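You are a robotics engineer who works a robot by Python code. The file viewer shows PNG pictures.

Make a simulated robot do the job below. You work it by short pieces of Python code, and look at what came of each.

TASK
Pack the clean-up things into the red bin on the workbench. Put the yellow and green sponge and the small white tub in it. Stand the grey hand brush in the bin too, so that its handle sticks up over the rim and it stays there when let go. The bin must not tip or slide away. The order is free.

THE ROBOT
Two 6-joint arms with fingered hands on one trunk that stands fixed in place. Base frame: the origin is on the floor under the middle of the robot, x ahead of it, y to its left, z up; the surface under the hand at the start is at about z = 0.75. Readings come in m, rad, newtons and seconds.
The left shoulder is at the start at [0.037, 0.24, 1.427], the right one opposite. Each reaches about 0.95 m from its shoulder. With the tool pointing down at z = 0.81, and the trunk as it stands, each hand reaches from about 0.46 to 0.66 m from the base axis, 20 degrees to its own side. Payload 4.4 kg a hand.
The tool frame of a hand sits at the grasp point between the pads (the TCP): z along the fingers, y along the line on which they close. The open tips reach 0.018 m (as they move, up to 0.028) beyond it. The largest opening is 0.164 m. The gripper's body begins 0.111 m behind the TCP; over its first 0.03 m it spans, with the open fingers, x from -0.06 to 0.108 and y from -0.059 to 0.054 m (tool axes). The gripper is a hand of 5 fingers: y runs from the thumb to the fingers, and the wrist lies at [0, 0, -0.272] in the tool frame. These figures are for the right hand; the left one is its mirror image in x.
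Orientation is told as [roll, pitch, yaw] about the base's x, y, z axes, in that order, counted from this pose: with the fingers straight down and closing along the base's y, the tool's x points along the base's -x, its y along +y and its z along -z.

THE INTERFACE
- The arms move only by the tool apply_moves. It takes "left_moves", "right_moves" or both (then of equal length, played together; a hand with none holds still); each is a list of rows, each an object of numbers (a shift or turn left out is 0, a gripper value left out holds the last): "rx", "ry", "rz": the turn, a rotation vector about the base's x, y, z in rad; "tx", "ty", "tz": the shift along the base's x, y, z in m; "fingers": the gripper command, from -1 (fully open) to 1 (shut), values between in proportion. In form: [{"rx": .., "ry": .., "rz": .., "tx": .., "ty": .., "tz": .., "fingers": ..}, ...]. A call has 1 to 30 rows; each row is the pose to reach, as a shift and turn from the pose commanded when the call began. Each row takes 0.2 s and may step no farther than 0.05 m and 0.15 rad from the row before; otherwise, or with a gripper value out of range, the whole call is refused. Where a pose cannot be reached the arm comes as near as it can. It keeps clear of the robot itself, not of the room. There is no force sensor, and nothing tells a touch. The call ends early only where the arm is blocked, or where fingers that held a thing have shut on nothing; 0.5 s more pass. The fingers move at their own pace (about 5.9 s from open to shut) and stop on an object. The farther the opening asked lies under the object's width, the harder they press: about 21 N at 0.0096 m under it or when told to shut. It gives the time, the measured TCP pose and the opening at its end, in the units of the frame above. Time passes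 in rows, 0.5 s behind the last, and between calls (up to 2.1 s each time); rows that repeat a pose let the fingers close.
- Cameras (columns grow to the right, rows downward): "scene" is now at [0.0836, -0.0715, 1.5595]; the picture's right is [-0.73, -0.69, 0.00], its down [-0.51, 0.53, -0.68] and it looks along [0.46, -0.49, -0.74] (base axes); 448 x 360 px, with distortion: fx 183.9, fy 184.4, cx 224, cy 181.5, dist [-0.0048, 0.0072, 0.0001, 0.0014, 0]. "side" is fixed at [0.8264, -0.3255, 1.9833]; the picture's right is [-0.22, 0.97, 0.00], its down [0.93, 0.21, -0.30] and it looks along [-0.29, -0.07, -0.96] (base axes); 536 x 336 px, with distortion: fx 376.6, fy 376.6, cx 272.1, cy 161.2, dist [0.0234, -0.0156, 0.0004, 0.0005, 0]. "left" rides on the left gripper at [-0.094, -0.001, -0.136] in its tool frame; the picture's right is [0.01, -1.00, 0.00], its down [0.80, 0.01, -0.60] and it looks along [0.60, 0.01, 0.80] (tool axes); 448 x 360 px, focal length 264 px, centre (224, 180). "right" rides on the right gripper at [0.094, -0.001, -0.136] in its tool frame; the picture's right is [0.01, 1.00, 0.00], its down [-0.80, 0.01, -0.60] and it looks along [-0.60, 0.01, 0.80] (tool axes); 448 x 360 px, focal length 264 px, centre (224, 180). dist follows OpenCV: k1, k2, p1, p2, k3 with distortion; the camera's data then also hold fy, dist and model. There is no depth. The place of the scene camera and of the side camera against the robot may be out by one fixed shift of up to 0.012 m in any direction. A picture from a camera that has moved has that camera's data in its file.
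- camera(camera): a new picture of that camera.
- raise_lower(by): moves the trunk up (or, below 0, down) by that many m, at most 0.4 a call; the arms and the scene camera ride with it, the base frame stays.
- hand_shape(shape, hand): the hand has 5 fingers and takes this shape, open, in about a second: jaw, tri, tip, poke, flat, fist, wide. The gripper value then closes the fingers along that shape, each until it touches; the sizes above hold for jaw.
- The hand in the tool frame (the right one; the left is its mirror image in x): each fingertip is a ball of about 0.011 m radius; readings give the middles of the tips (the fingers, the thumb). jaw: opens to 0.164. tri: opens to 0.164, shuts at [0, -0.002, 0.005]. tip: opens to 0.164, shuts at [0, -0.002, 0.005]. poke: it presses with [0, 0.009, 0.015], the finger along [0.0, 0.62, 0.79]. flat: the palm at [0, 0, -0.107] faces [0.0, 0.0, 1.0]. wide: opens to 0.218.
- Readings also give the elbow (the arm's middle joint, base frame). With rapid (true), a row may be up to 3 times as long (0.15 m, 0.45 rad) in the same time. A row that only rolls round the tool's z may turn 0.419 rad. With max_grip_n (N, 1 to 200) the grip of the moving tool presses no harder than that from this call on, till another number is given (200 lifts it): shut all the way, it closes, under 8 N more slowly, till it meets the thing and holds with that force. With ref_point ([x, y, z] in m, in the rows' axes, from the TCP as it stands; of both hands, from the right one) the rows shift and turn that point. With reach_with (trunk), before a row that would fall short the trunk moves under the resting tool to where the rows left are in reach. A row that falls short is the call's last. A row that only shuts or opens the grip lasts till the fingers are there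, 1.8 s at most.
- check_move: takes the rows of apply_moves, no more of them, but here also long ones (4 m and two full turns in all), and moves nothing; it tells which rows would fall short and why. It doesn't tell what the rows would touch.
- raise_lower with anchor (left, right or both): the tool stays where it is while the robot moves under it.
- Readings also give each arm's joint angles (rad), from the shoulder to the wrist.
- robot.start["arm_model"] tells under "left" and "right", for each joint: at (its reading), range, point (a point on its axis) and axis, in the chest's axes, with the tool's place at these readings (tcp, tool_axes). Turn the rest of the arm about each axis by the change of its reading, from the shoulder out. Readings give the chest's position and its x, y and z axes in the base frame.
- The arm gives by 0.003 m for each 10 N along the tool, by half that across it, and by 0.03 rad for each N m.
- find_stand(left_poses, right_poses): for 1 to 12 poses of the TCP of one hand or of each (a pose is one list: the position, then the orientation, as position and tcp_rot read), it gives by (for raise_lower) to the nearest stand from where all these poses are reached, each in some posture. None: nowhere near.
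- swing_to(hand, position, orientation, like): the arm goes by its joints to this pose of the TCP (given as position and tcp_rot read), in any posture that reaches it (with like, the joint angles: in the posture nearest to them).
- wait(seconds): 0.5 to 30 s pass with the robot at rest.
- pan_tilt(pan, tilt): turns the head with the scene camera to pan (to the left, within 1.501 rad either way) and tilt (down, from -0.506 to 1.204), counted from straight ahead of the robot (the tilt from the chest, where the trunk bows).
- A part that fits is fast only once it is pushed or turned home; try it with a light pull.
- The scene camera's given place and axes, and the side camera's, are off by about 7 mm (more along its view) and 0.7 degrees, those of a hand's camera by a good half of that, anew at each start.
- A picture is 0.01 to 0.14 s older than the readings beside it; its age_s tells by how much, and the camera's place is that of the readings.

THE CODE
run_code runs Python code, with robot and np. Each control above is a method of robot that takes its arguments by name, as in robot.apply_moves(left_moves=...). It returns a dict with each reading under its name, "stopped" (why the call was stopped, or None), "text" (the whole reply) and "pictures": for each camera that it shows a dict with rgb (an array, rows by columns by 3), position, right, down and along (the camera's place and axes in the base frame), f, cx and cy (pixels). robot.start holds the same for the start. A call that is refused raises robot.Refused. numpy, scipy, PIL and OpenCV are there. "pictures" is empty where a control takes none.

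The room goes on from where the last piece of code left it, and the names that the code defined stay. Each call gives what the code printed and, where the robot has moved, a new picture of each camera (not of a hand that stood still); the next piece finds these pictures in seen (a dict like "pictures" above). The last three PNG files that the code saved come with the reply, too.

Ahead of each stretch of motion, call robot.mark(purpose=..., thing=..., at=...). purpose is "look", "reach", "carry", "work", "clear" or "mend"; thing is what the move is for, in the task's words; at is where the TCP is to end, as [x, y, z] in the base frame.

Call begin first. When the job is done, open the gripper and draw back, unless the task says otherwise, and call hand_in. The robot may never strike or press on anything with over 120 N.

Request:
begin()

```text
The code runs in /workdir/runs/start0.
time_s: 0.0
left_position: [0.6538, 0.2421, 0.9547]
left_tcp_rot: [0.001, 0.002, -0.001]
left_width: 0.164
left_shape: jaw
left_fingertips: [[-0.0435, 0.093, 0.0062], [-0.0146, 0.093, 0.0063], [0.0137, 0.0929, 0.0061], [0.0432, 0.0926, 0.0058], [0.0002, -0.0974, 0.0027]]
left_joint angles: [0.848, 0.208, 0.0, 0.88, 0.241, -1.7, 1.676]
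left_elbow: [0.3199, 0.2728, 1.2182]
right_position: [0.3773, -0.5352, 1.1324]
right_tcp_rot: [0.003, 0.002, 0.0]
right_width: 0.1638
right_shape: jaw
right_fingertips: [[0.0429, 0.0931, 0.0074], [0.0139, 0.0932, 0.007], [-0.014, 0.0933, 0.0067], [-0.0432, 0.093, 0.007], [-0.0002, -0.0957, 0.0038]]
right_joint angles: [-0.035, 1.571, 0.0, 1.871, -1.581, 1.536, 1.861]
right_elbow: [0.0446, -0.5966, 1.4202]
trunk travel left (down, up): [-0.672, 0.07]
chest position: [0.009, -0.0029, 1.4183]
chest axes: [[1.0, 0.0002, -0.007], [-0.0002, 1.0, 0.0024], [0.007, -0.0024, 1.0]]
head pan, tilt: [-0.813, 0.824]
at 0 s; pictures: scene, right, left, side
```

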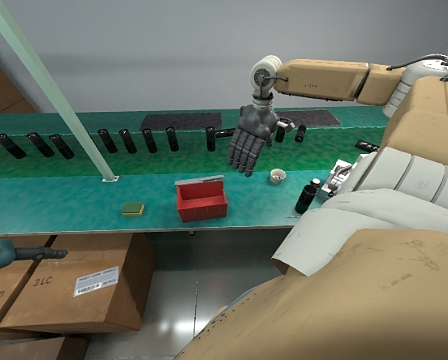

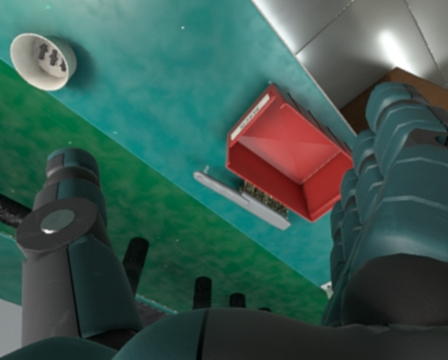

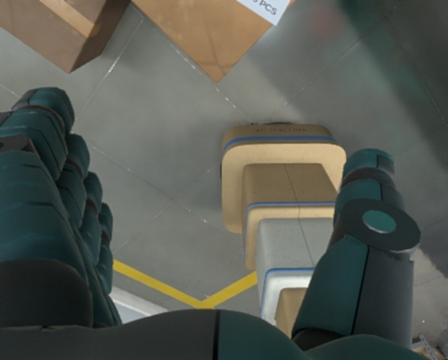

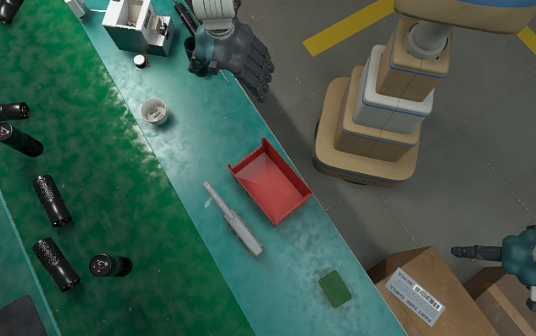

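```python
from PIL import Image
import cv2, json
S=robot.start
print(S.keys())
for k,v in S['pictures'].items():
    print(k,{a:b for a,b in v.items() if a!='rgb'})
print(S['arm_model'])
def save(p,name,box=None,s=3):
    im=Image.fromarray(p['rgb'] if isinstance(p,dict) else p)
    if box: im=im.crop(box)
    im=im.resize((int(im.width*s),int(im.height*s)),Image.BICUBIC); im.save(name)
P=S['pictures']
save(P['side'],'a.png',(120,80,380,320),4)
save(P['scene'],'b.png',(100,140,320,240),5)
save(P['right'],'c.png',None,2.5)
```

```text
dict_keys(['stopped', 'text', 'time_s', 'left_position', 'left_tcp_rot', 'left_width', 'left_shape', 'left_fingertips', 'left_joint angles', 'left_elbow', 'right_position', 'right_tcp_rot', 'right_width', 'right_shape', 'right_fingertips', 'right_joint angles', 'right_elbow', 'trunk travel left (down, up)', 'chest position', 'chest axes', 'head pan, tilt', 'pictures', 'arm_model'])
scene {'position': array([ 0.0836, -0.0715,  1.5595]), 'right': array([-0.7262, -0.6875,  0.0026]), 'down': array([-0.5082,  0.5343, -0.6755]), 'along': array([ 0.463 , -0.4919, -0.7373]), 'f': 183.9, 'cx': 224.0, 'cy': 181.5, 'fy': 184.4, 'dist': array([-0.0048,  0.0072,  0.0001,  0.0014,  0.    ]), 'model': 'radial', 'age_s': 0.132}
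right {'position': array([ 0.2812, -0.5365,  1.2663]), 'right': array([-0.0128,  0.9999,  0.0025]), 'down': array([0.8022, 0.0088, 0.5969]), 'along': array([ 0.5969,  0.0097, -0.8023]), 'f': 263.8, 'cx': 224.0, 'cy': 180.0, 'age_s': 0.138}
left {'position': array([0.7484, 0.2401, 1.0902]), 'right': array([-1.060e-02, -9.999e-01,  4.000e-04]), 'down': array([-0.7998,  0.0087,  0.6003]), 'along': array([-0.6003,  0.006 , -0.7998]), 'f': 263.8, 'cx': 224.0, 'cy': 180.0, 'age_s': 0.121}
side {'position': array([ 0.8264, -0.3255,  1.9833]), 'right': array([-0.2245,  0.9745,  0.    ]), 'down': array([ 0.9311,  0.2145, -0.2951]), 'along': array([-0.2876, -0.0662, -0.9555]), 'f': 376.6, 'cx': 272.1, 'cy': 161.2, 'fy': 376.6, 'dist': array([ 0.0234, -0.0156,  0.0004,  0.0005,  0.    ]), 'model': 'radial', 'age_s': 0.124}
{'left': {'at': [0.8491, 0.20752, 0.0, 0.87982, 0.2412, -1.69978, 1.67587], 'range': [[-1.15192, 2.96706], [-0.40143, 2.56563], [0.0, 0.0], [0.03491, 2.51327], [-2.86234, 2.86234], [-2.00713, 2.00713], [-3.00197, 3.00197]], 'point': [[0.0116, 0.1739, 0.0007], [0.0276, 0.2438, 0.0075], [0.1073, 0.2548, -0.0616], [0.3135, 0.2739, -0.2006], [0.4213, 0.27, -0.2156], [0.6398, 0.2471, -0.1844], [0.6405, 0.2469, -0.2394]], 'axis': [[0.0017, -0.9561, -0.2932], [0.6565, -0.2201, 0.7215], [0.0, 0.0, 0.0], [-0.068, -0.9699, -0.2339], [-0.9847, 0.103, -0.1406], [-0.1044, -0.9945, 0.0026], [-0.0118, 0.0039, 0.9999]], 'slides': [False, False, False, False, False, False, False], 'tcp': [0.643, 0.2461, -0.4564], 'tool_axes': [[-0.9999, -0.0005, -0.0118], [-0.0005, 1.0, -0.0039], [0.0118, -0.0039, -0.9999]]}, 'right': {'at': [-0.03508, 1.57132, 0.0, 1.87082, -1.58144, 1.53554, 1.86017], 'range': [[-1.15192, 2.96706], [-0.40143, 2.56563], [0.0, 0.0], [0.03491, 2.51327], [-2.86234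, 2.86234], [-2.00713, 2.00713], [-3.00197, 3.00197]], 'point': [[0.0116, -0.1669, 0.0015], [0.0109, -0.2389, 0.0017], [0.0098, -0.345, 0.0021], [0.038, -0.5928, 0.002], [0.1469, -0.5925, -0.001], [0.3595, -0.5291, -0.0071], [0.36, -0.5293, -0.0621]], 'axis': [[-0.0018, -0.9546, 0.2979], [-0.9996, 0.0105, 0.0277], [0.0, 0.0, 0.0], [0.0277, 0.0028, 0.9996], [0.958, 0.2856, -0.0274], [-0.2858, 0.9583, -0.0054], [0.0092, -0.0029, -1.0]], 'slides': [False, False, False, False, False, False, False], 'tcp': [0.362, -0.5299, -0.2791], 'tool_axes': [[-1.0, -0.0005, -0.0092], [-0.0005, 1.0, -0.0029], [0.0092, -0.0029, -1.0]]}}
at 0 s; pictures: a.png, b.png, c.png
```

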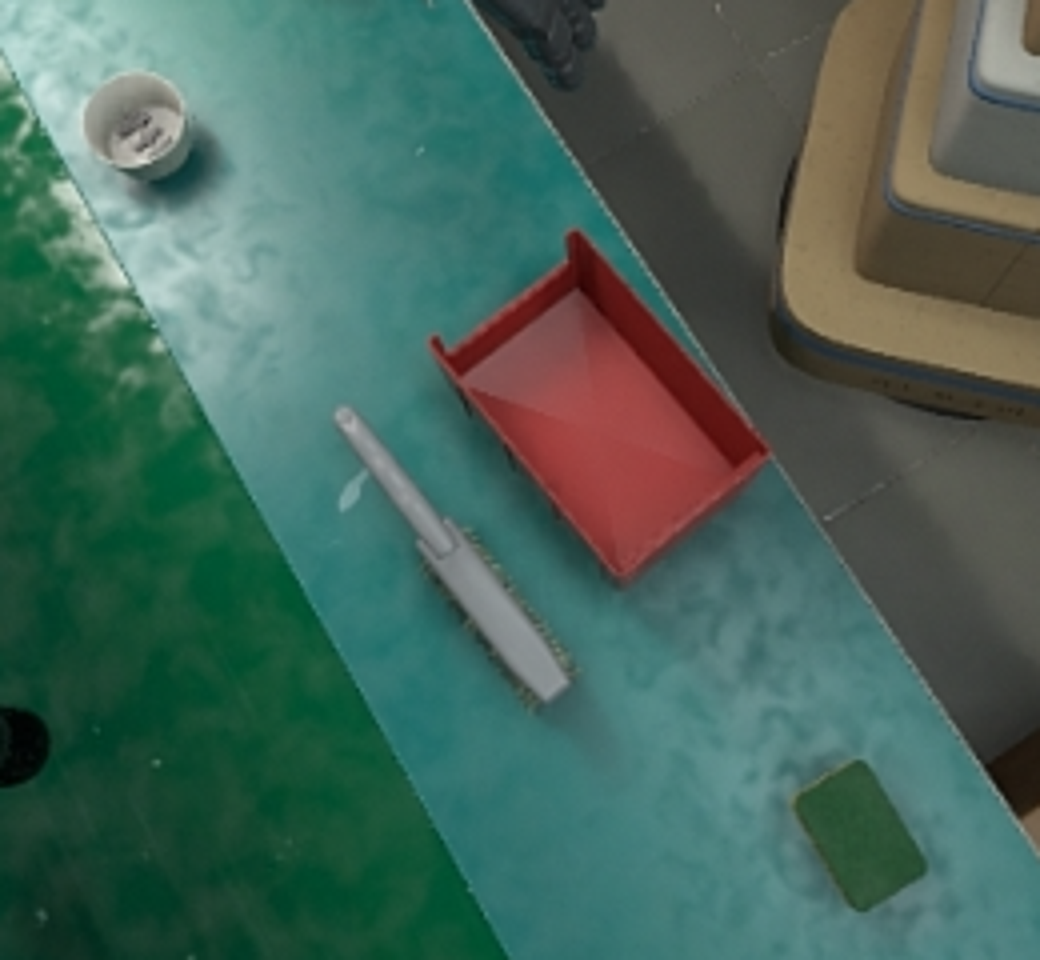

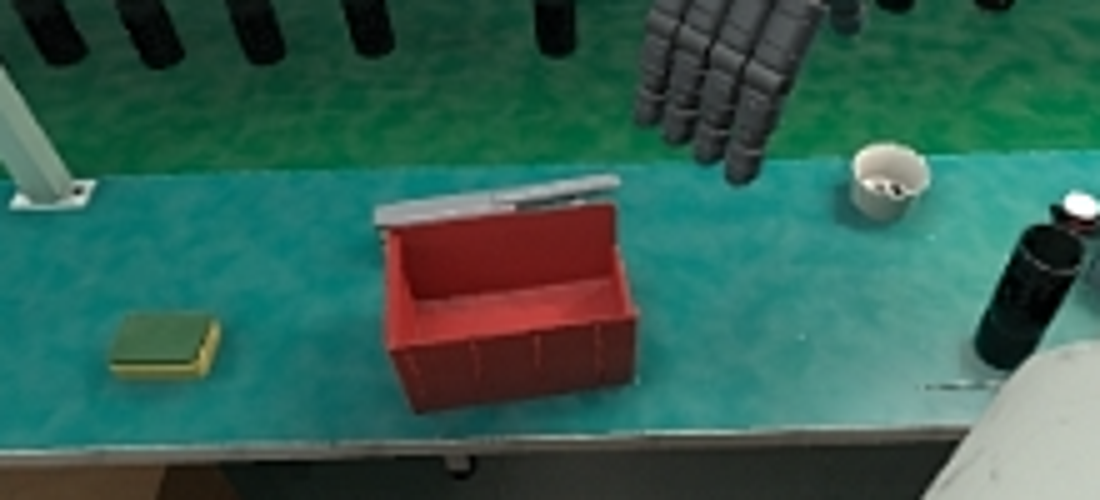

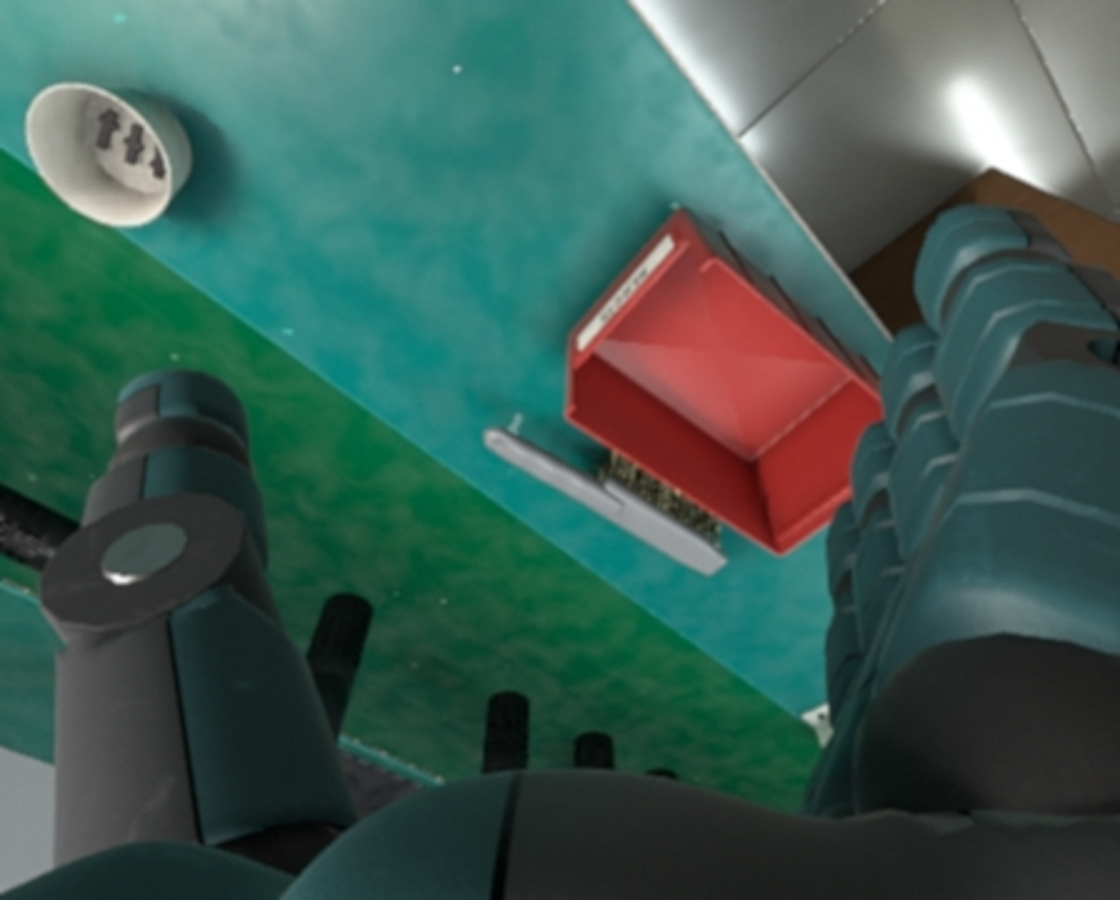

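```python
def avg(cam,n=8):
    ps=[robot.camera(camera=cam)['pictures'][cam] for i in range(n)]
    p=dict(ps[-1]); p['rgb']=np.mean([q['rgb'].astype(float) for q in ps],0).round().astype(np.uint8); return p
def K(p): return np.array([[p['f'],0,p['cx']],[0,p.get('fy',p['f']),p['cy']],[0,0,1.]])
def Rc(p): return np.array([p['right'],p['down'],p['along']])
def ray(p,uv):
    d=p.get('dist',np.zeros(5))
    n=cv2.undistortPoints(np.array([[uv]],float),K(p),np.array(d,float))[0,0]
    r=Rc(p).T@np.array([n[0],n[1],1]); return np.array(p['position']),r/np.linalg.norm(r)
def proj(p,X):
    X=np.atleast_2d(np.array(X,float)); c=(X-p['position'])@Rc(p).T
    return cv2.projectPoints(c,np.zeros(3),np.zeros(3),K(p),np.array(p.get('dist',np.zeros(5)),float))[0][:,0]
def onz(p,uv,z):
    o,r=ray(p,uv); return o+r*(z-o[2])/r[2]
def tri(*a):
    A=np.zeros((3,3));b=np.zeros(3);rs=[]
    for p,uv in a:
        o,r=ray(p,uv);M=np.eye(3)-np.outer(r,r);A+=M;b+=M@o;rs.append((o,M))
    X=np.linalg.solve(A,b); return X,[round(float(np.linalg.norm(M@(X-o))),4) for o,M in rs]
from PIL import ImageDraw
def zoom(p,name,box,s=8,grid=10,pts=None,lines=None):
    im=Image.fromarray(p['rgb']).crop(box); im=im.resize((im.width*s,im.height*s),Image.LANCZOS)
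    d=ImageDraw.Draw(im)
    for x in range((box[0]//grid+1)*grid,box[2],grid):
        X=(x-box[0]+.5)*s; d.line([X,0,X,8],fill='yellow'); d.text((X+2,8),str(x),fill='yellow')
    for y in range((box[1]//grid+1)*grid,box[3],grid):
        Y=(y-box[1]+.5)*s; d.line([0,Y,8,Y],fill='yellow'); d.text((10,Y-4),str(y),fill='yellow')
    f=lambda u:((u[0]-box[0]+.5)*s,(u[1]-box[1]+.5)*s)
    if pts is not None:
        for u in proj(p,pts):
            X,Y=f(u); d.ellipse([X-2,Y-2,X+2,Y+2],fill='yellow')
    if lines is not None:
        for L in lines:
            d.line([f(u) for u in proj(p,L)],fill='yellow')
    im.save(name)
A={c:avg(c) for c in ['side','scene','right']}
zoom(A['side'],'a.png',(190,125,330,265),8)
zoom(A['scene'],'b.png',(165,160,245,230),13)
zoom(A['right'],'c.png',(185,75,365,240),6)
np.set_printoptions(precision=4,suppress=True)
```

```text
at 0 s; pictures: a.png, b.png, c.png
```

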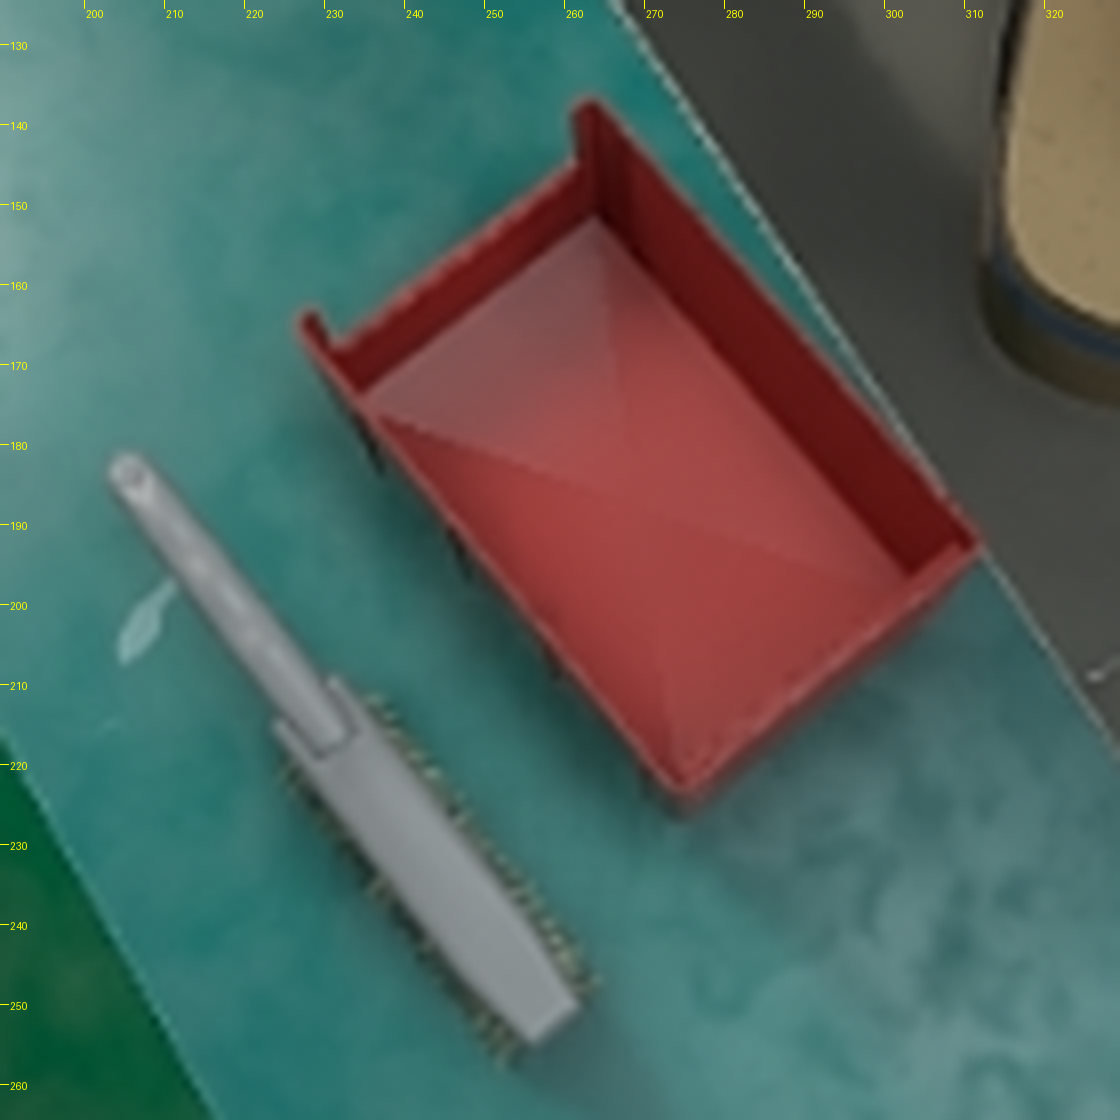

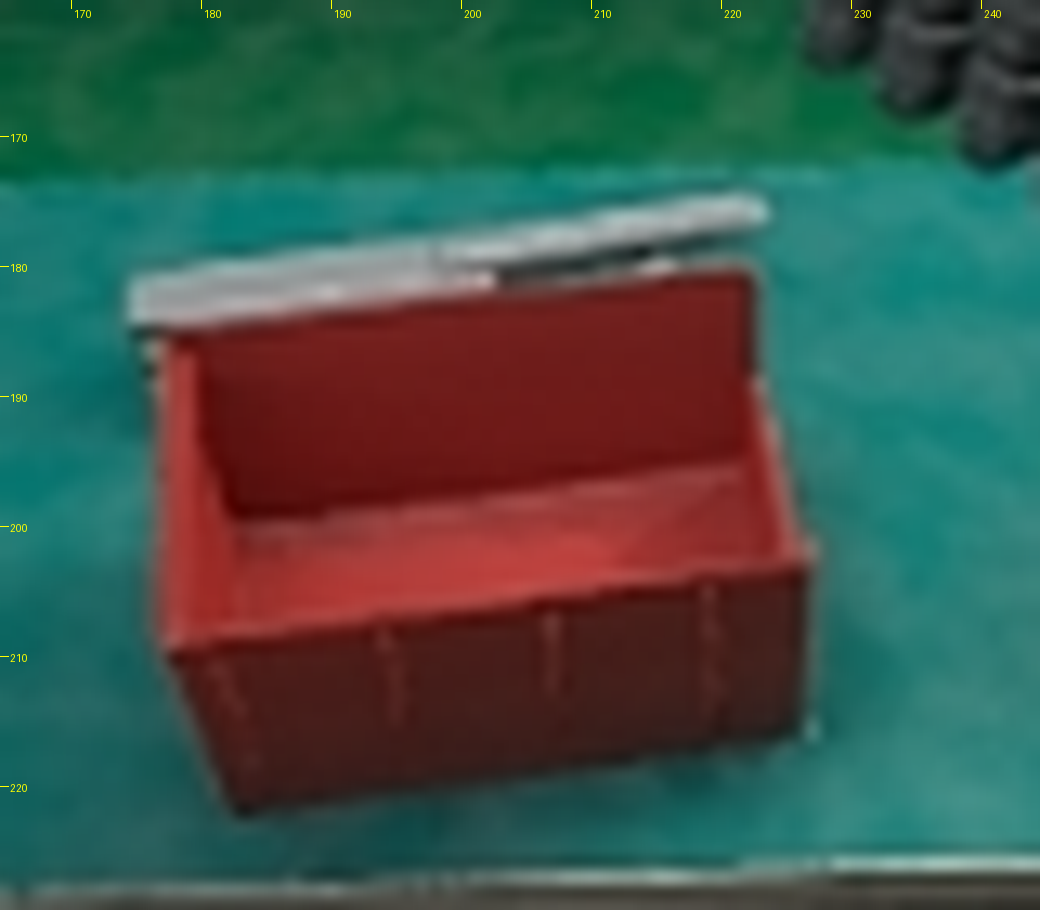

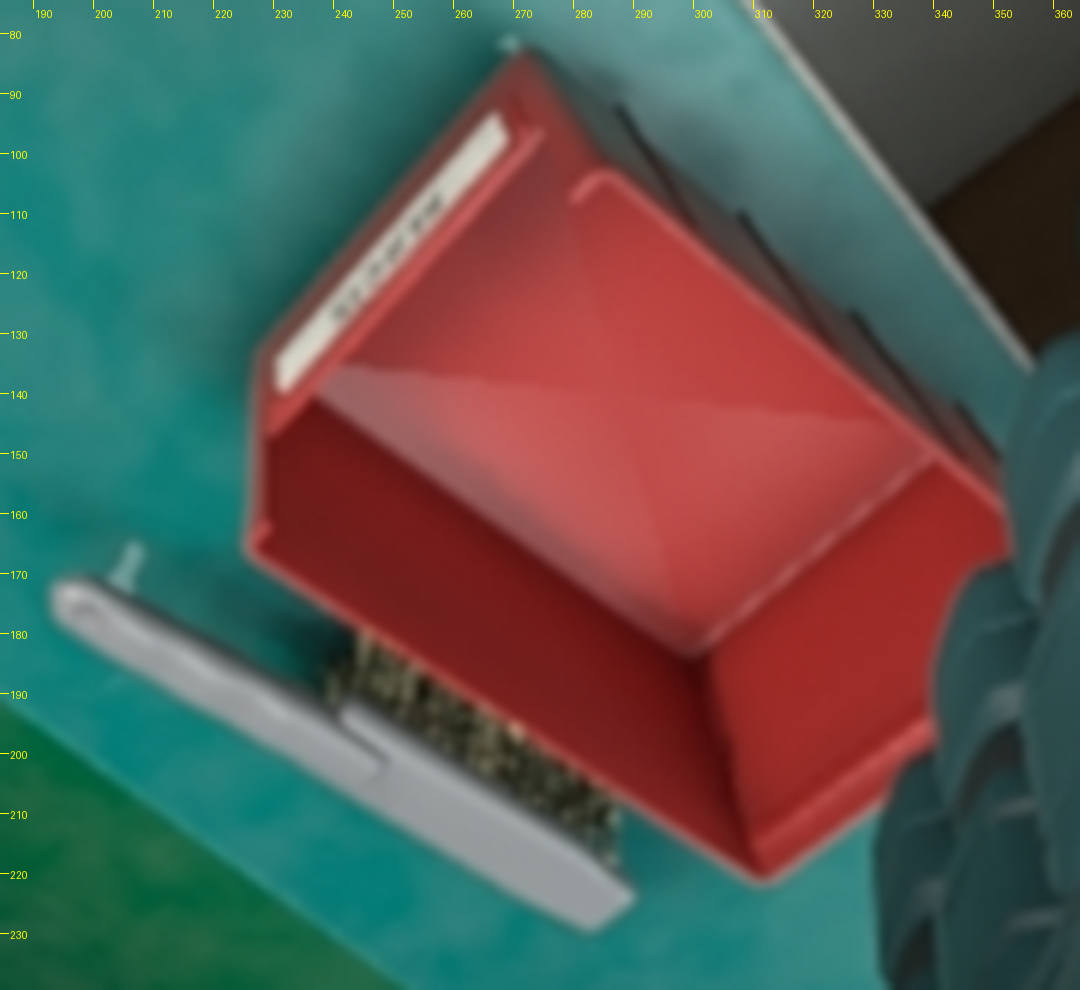

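```python
sd=lambda X,Y:(A['side'],(X/8+190-.5,Y/8+125-.5))
sc=lambda X,Y:(A['scene'],(X/13+165-.5,Y/13+160-.5))
rt=lambda X,Y:(A['right'],(X/6+185-.5,Y/6+75-.5))
pts={'A':[sd(596,98),sc(815,565),rt(607,170)],'B':[sd(297,320),sc(752,270),rt(245,548)],
'C':[sd(682,803),sc(168,340),rt(763,884)],'D':[sd(985,545),sc(165,655)],
'A0':[sc(808,738),rt(525,48)],
'htip':[sd(120,458),sc(768,208),rt(52,595)],'hole':[sd(133,476),rt(85,610)],'h1':[sd(580,1005),sc(130,312),rt(635,898)],'h2':[sd(535,1045),sc(130,280),rt(592,933)],
'hend':[sd(338,745),sc(432,258),rt(381,770)],'Cin0':[sc(232,520),rt(695,655)]}
for k,v in pts.items():
    print(k,*tri(*v))
    if len(v)==3: print('    ',tri(v[0],v[1])[0],tri(v[0],v[2])[0],tri(v[1],v[2])[0])
zoom(A['side'],'a.png',(305,260,365,320),12)
zoom(A['scene'],'b.png',(112,192,152,226),18)
ims=[]
zoom(A['side'],'t1.png',(130,90,180,140),10);zoom(A['scene'],'t2.png',(265,163,290,188),20);zoom(A['right'],'t3.png',(0,20,83,103),6)
def cat(ns,name):
    ims=[Image.open(n) for n in ns];W=sum(i.width for i in ims);H=max(i.height for i in ims);o=Image.new('RGB',(W,H));x=0
    for i in ims:o.paste(i,(x,0));x+=i.width
    o.save(name)
cat(['t1.png','t2.png','t3.png'],'c.png');cat(['a.png','b.png'],'d.png')
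save(A['side'],'e.png',None,2.5)
```

```text
A [ 0.4192 -0.4431  0.8745] [0.0022, 0.0065, 0.0064]
     [ 0.4165 -0.4466  0.8657] [ 0.4226 -0.4431  0.8833] [ 0.4181 -0.4417  0.8764]
B [ 0.5341 -0.5326  0.8741] [0.0035, 0.0069, 0.0068]
     [ 0.5322 -0.5371  0.8639] [ 0.5362 -0.5322  0.8831] [ 0.5318 -0.5298  0.877 ]
C [ 0.6766 -0.3502  0.8698] [0.0039, 0.0088, 0.0072]
     [ 0.6776 -0.3539  0.8567] [ 0.6801 -0.3488  0.8755] [ 0.6657 -0.3499  0.8798]
D [ 0.5573 -0.2634  0.8608] [0.0027, 0.0027]
A0 [ 0.4228 -0.4441  0.7557] [0.0071, 0.0071]
htip [ 0.5899 -0.5979  0.82  ] [0.0024, 0.0075, 0.007]
     [ 0.5885 -0.6033  0.8092] [ 0.5925 -0.5961  0.8279] [ 0.5831 -0.5931  0.8289]
hole [ 0.5984 -0.587   0.829 ] [0.0039, 0.0039]
h1 [ 0.751  -0.372   0.8083] [0.0045, 0.008, 0.0068]
     [ 0.7534 -0.3766  0.7963] [ 0.7542 -0.3698  0.8117] [ 0.7355 -0.3708  0.8224]
h2 [ 0.7697 -0.3853  0.807 ] [0.0038, 0.0092, 0.0075]
     [ 0.7718 -0.3897  0.7927] [ 0.7728 -0.3839  0.8134] [ 0.7557 -0.384   0.8195]
hend [ 0.6783 -0.4821  0.8122] [0.0062, 0.0065, 0.0077]
     [ 0.6797 -0.4887  0.7997] [ 0.6803 -0.4813  0.8183] [ 0.6667 -0.4766  0.8242]
Cin0 [ 0.6541 -0.3505  0.7715] [0.0032, 0.0032]
at 0 s; pictures: c.png, d.png, e.png
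```

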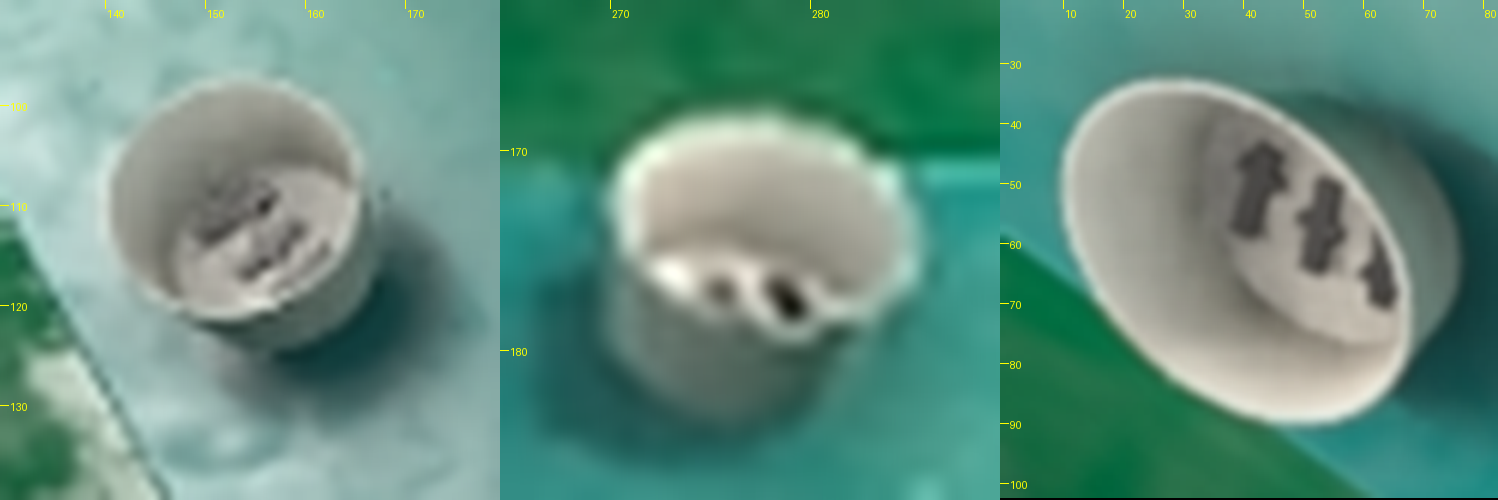

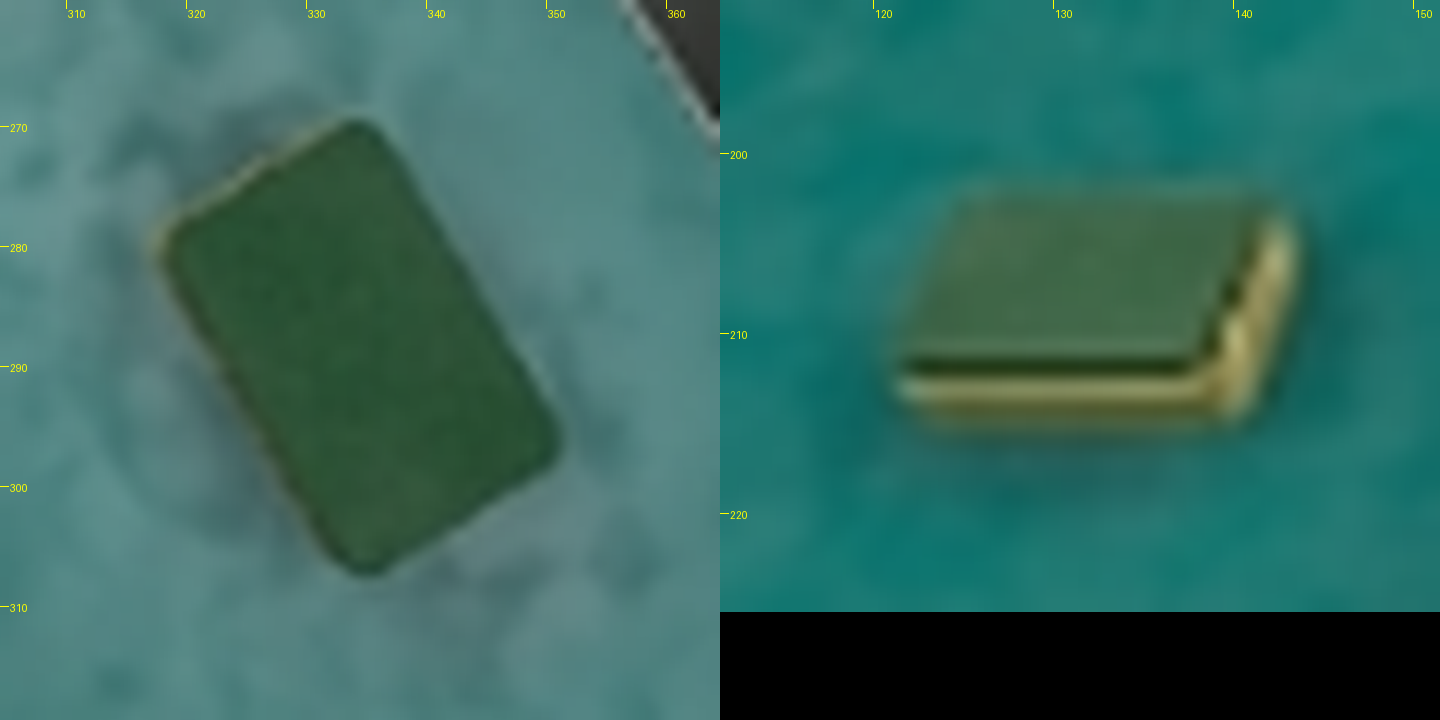

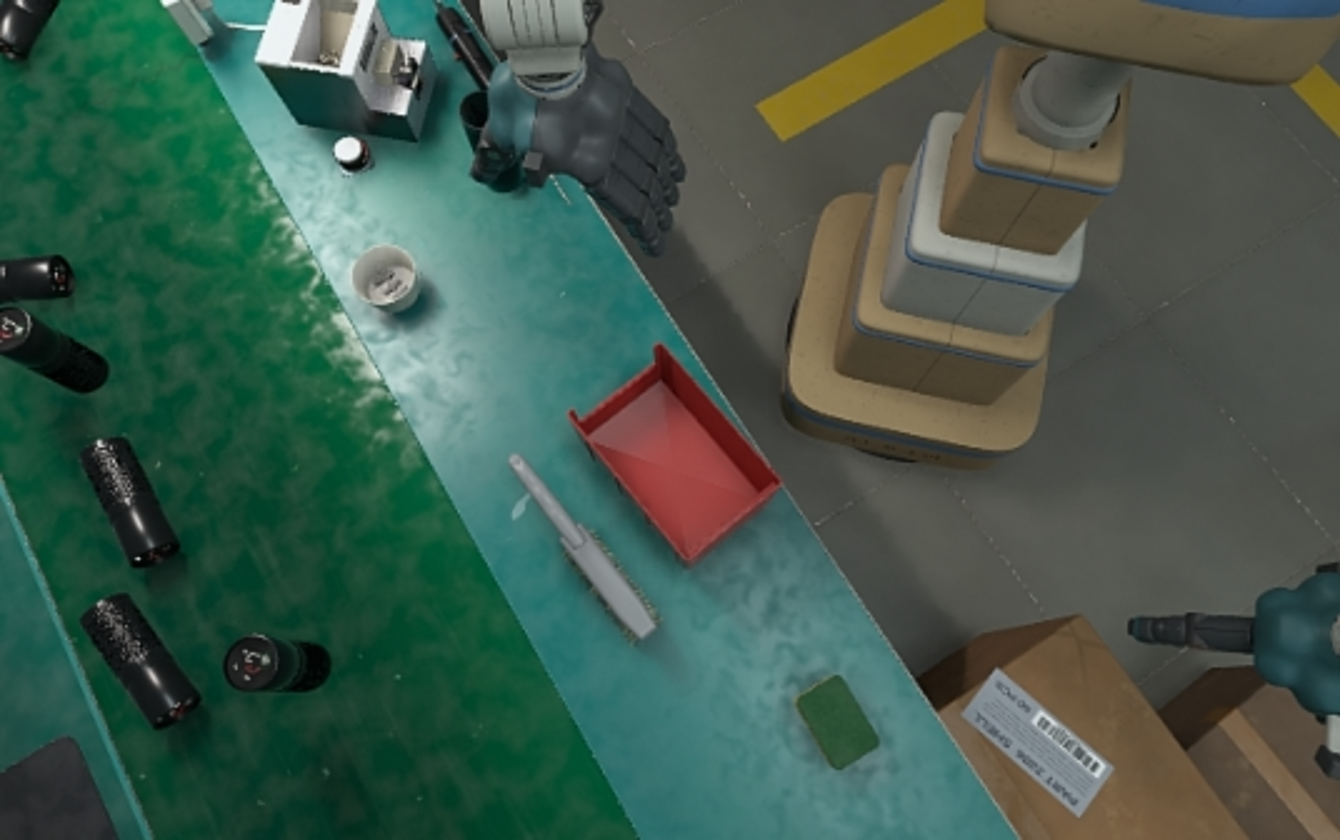

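```python
from scipy.spatial.transform import Rotation as Rot
R0=np.diag([-1.,1,-1])
def Rof(rpy): return Rot.from_euler('xyz',rpy).as_matrix()@R0
def rpyof(R): return Rot.from_matrix(R@R0.T).as_euler('xyz')
def tips(r,h): return np.array(r[h+'_position'])+np.array(r[h+'_fingertips'])@Rof(r[h+'_tcp_rot']).T
TL,TR=tips(S,'left'),tips(S,'right')
print(proj(A['side'],TL),proj(A['side'],TR),proj(A['scene'],TL),proj(A['scene'],TR),proj(A['right'],TR))
zoom(A['side'],'t1.png',(180,40,280,125),8,pts=TR);zoom(A['side'],'t2.png',(440,220,536,320),7,pts=TL)
cat(['t1.png','t2.png'],'a.png')
zoom(A['scene'],'t1.png',(220,120,300,215),9,pts=TR);zoom(A['scene'],'t2.png',(30,230,90,280),9,pts=TL)
cat(['t1.png','t2.png'],'b.png')
zoom(A['right'],'c.png',(0,0,448,360),3,grid=20,pts=TR)
for n in 'abc': Image.open(n+'.png').save(n+'.png')
```

```text
[[532.5455 287.8126]
 [532.8162 276.41  ]
 [533.1131 265.4197]
 [533.3656 254.1308]
 [459.7608 253.4317]] [[270.8857  71.7431]
 [268.3551  81.5217]
 [265.8804  91.1077]
 [263.0942 101.3907]
 [195.2726  70.9549]] [[-30.5835 293.4873]
 [-29.8354 301.8038]
 [-29.1574 310.357 ]
 [-28.3728 319.7305]
 [ 52.9297 253.4959]] [[245.2757 171.9003]
 [238.6784 167.745 ]
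 [232.5852 163.9267]
 [226.5365 160.1669]
 [266.9191 141.7967]] [[393.0295 106.4587]
 [374.8975 152.1927]
 [360.6617 187.905 ]
 [347.4671 218.2784]
 [ 72.6668 170.6162]]
at 0 s; pictures: a.png, b.png, c.png
```

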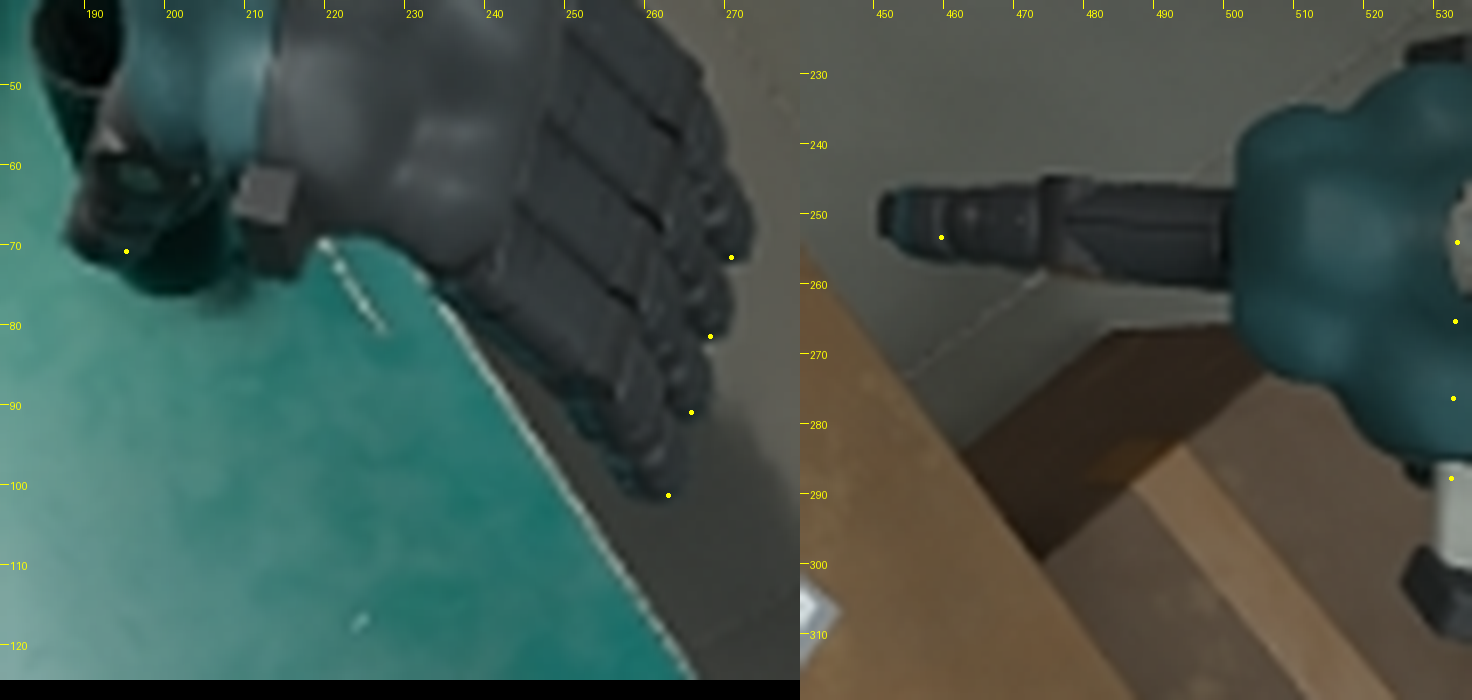

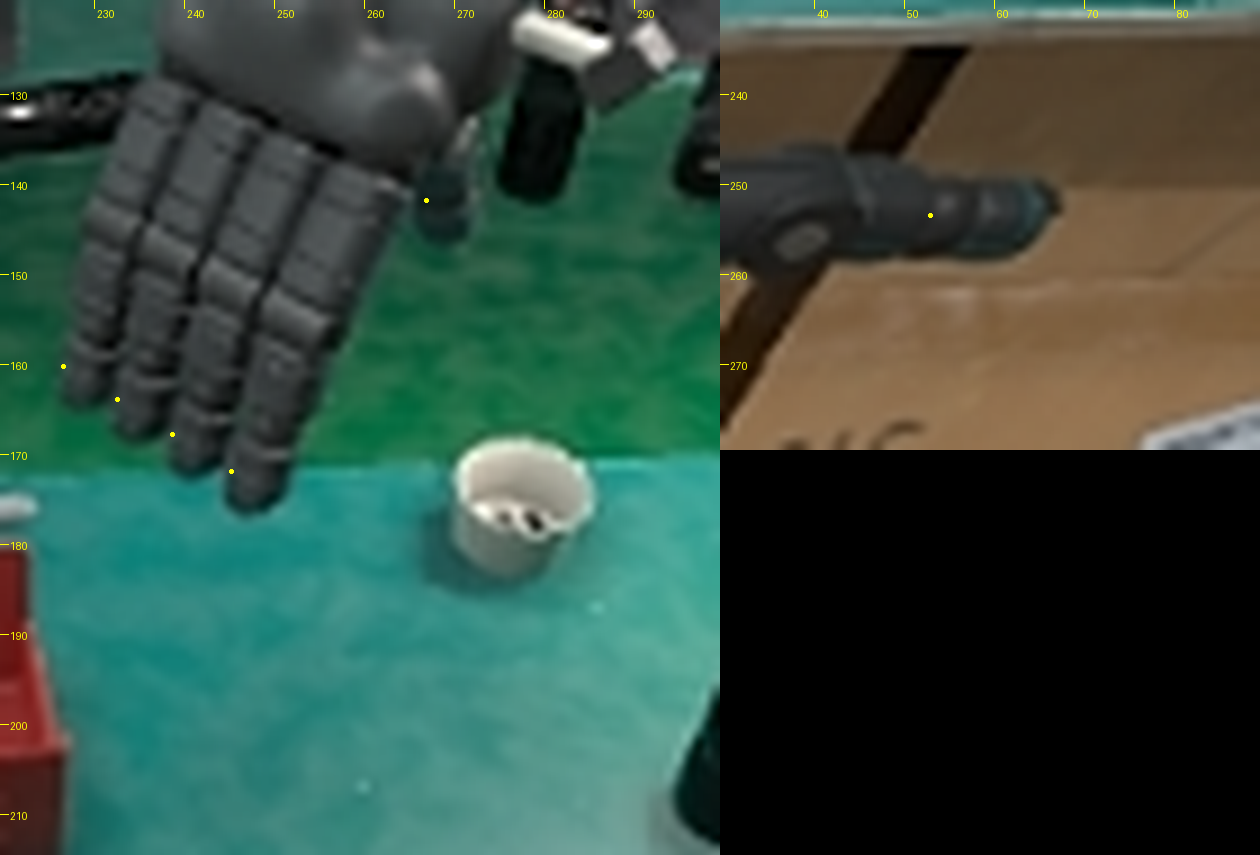

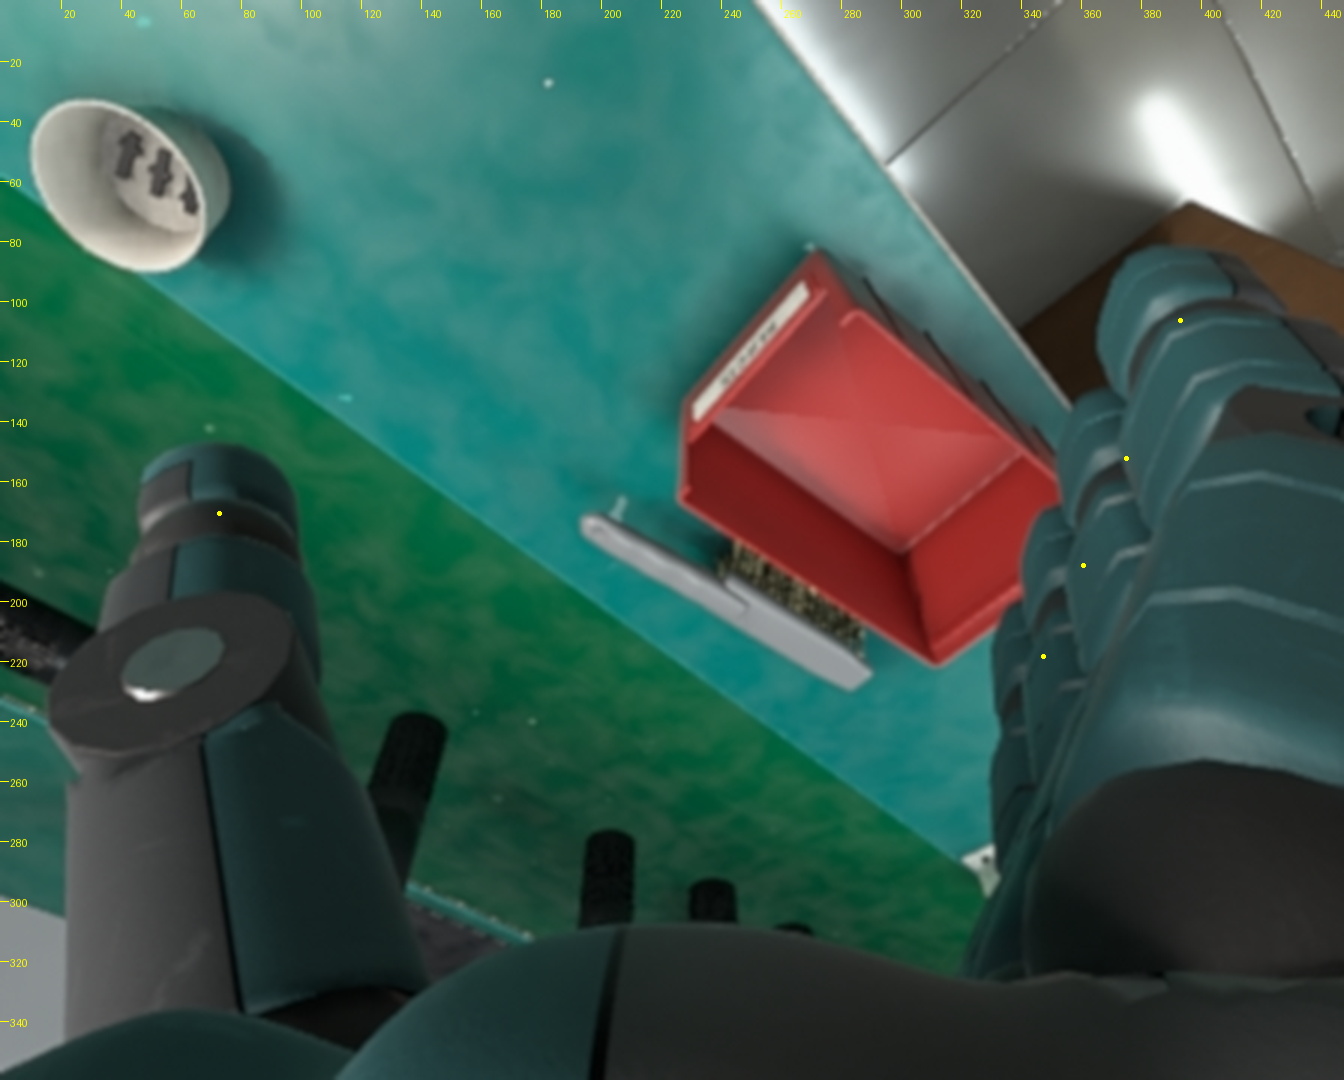

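```python
from scipy.optimize import least_squares
for c in A: A[c]['name']=c
obs={k:list(v) for k,v in pts.items()}
a=lambda c,u,v:(A[c],(u,v))
obs['s1']=[a('side',224.5,117.2),a('scene',259.9,206.8),a('right',182.3,27.2)]
obs['s2']=[a('scene',285.9,187),a('right',47.3,6.5)]
obs['s3']=[a('scene',227,215.5),a('right',269.5,81.5)]
obs['tub']=[a('side',153.1,109.3),a('scene',277.6,173.4),a('right',39.2,61.6)]
obs['sp']=[a('side',334.6,288.4),a('scene',131.3,206.6)]
obs['D0']=[sc(237,818)];obs['B0']=[rt(256,355)]
table=['s1','s2','s3','A0','D0','B0']
known=[(A['scene'],u,TR[i],.8) for i,u in enumerate([(247.7,173.3),(241.2,169.2),(235,165.5),(229,162)])]
known+=[(A['side'],u,TR[i],1.5) for i,u in enumerate([(269.5,68.5),(267,78.3),(264.5,88),(261.5,98.3)])]
known+=[(A['side'],(458,251),TL[4],1.5),(A['scene'],(268.6,143.5),TR[4],1.)]
def corr(p,d):
    q=dict(p);R=Rc(p);R2=Rot.from_rotvec(d[3:6]).as_matrix()@R
    q['position']=p['position']+R.T@d[:3];q['right'],q['down'],q['along']=R2;return q
cams=['side','scene','right','left']
def BA():
    global CAL,X,ZT
    names=list(obs)
    x0=np.concatenate([np.zeros(24),[.75]]+[tri(*obs[n])[0] if len(obs[n])>1 else onz(*obs[n][0],.75) for n in names])
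    def f(x):
        D={c:x[6*i:6*i+6] for i,c in enumerate(cams)};zt=x[24];X={n:x[25+3*i:28+3*i] for i,n in enumerate(names)};r=[]
        for c in cams:
            s=(.008,.010) if c in('side','scene') else (.003,.006)
            r+=list(D[c][:3]/s[0])+list(D[c][3:]/s[1])
        r.append((zt-.75)/.006)
        for n in names:
            for p,u in obs[n]: r+=list((proj(corr(p,D[p['name']]),X[n])[0]-u)/.6)
        for p,u,Y,s in known: r+=list((proj(corr(p,D[p['name']]),Y)[0]-u)/s)
        for n in table: r.append((X[n][2]-zt)/.001)
        for n in 'BCD': r.append((X[n][2]-X['A'][2])/.001)
        for n in 'ABD': r+=list((X[n][:2]-X[n+'0'][:2])/.004)
        return np.array(r)
    s=least_squares(f,x0,loss='soft_l1');x=s.x
    CAL={c:x[6*i:6*i+6] for i,c in enumerate(cams)};ZT=x[24];X={n:x[25+3*i:28+3*i] for i,n in enumerate(names)}
    print('cost',s.cost,'zt',ZT,CAL)
    for n in names: print(n,X[n],[np.round(proj(corr(p,CAL[p['name']]),X[n])[0]-u,1) for p,u in obs[n]])
BA()
C={c:corr(A[c],CAL[c]) for c in A}
for u,v in ['AB','BC','CD','DA']: d=X[u]-X[v];print(u,v,np.linalg.norm(d),np.degrees(np.arctan2(d[1],d[0])))
```

```text
cost 11.26658483154198 zt 0.7493151152335342 {'side': array([ 0.0026,  0.0044,  0.0023,  0.0028, -0.0013,  0.0035]), 'scene': array([-0.0034, -0.0042, -0.0092, -0.0012,  0.0095, -0.0044]), 'right': array([-0.0004, -0.0008, -0.    ,  0.0018,  0.0013, -0.003 ]), 'left': array([ 0.,  0., -0.,  0., -0., -0.])}
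A [ 0.4269 -0.4397  0.871 ] [array([-0. ,  0.2]), array([-0.2, -0.1]), array([-0.1, -0.1])]
B [ 0.5426 -0.5302  0.8712] [array([-0.2,  0.6]), array([ 0.2, -0.3]), array([ 0.3, -0.4])]
C [ 0.6855 -0.3453  0.8707] [array([-0. , -0.3]), array([-0.3, -0.3]), array([0. , 0.1])]
D [ 0.5663 -0.2565  0.8708] [array([-0.2, -0.2]), array([-0.2, -0.3])]
A0 [ 0.432  -0.4416  0.7493] [array([-0.2, -0.2]), array([ 0.1, -0.2])]
htip [ 0.5983 -0.5956  0.8184] [array([-0.7, -0. ]), array([ 0. , -0.2]), array([ 0.4, -0.1])]
hole [ 0.6041 -0.5854  0.8199] [array([0.2, 0. ]), array([-0.1,  0. ])]
h1 [ 0.7604 -0.3664  0.8063] [array([ 0.2, -0.1]), array([-0.2,  0.5]), array([-0.3,  0.2])]
h2 [ 0.7793 -0.3805  0.8072] [array([-0.2, -0. ]), array([-0.2, -0.2]), array([ 0.2, -0.1])]
hend [ 0.6864 -0.4772  0.8106] [array([1.3, 0. ]), array([0.2, 0.2]), array([-0.5,  0.2])]
Cin0 [ 0.671  -0.3455  0.7573] [array([0.4, 0.9]), array([-0. ,  0.3])]
s1 [ 0.3416 -0.6058  0.7493] [array([ 0.1, -0.1]), array([-0.2, -0. ]), array([-0.1, -0. ])]
s2 [ 0.3141 -0.824   0.7493] [array([-0.3, -0. ]), array([-0., -0.])]
s3 [ 0.4308 -0.4466  0.7493] [array([0.3, 0.1]), array([0. , 0.1])]
tub [ 0.3881 -0.8406  0.797 ] [array([-0.1, -0.1]), array([0.4, 0.2]), array([0.1, 0.1])]
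sp [ 0.8185 -0.1285  0.7797] [array([0., 0.]), array([ 0.1, -0. ])]
D0 [ 0.5664 -0.2611  0.7494] [array([-0.2,  0.3])]
B0 [ 0.5415 -0.5261  0.7493] [array([-0.1,  0.1])]
A B 0.14690220357920653 141.97870235317544
B C 0.23365689453602928 -127.7043977690937
C D 0.148662967579866 -36.672779142112
D A 0.23017375884799796 52.72851779604852
at 0 s; pictures: none, as the robot has not moved
```

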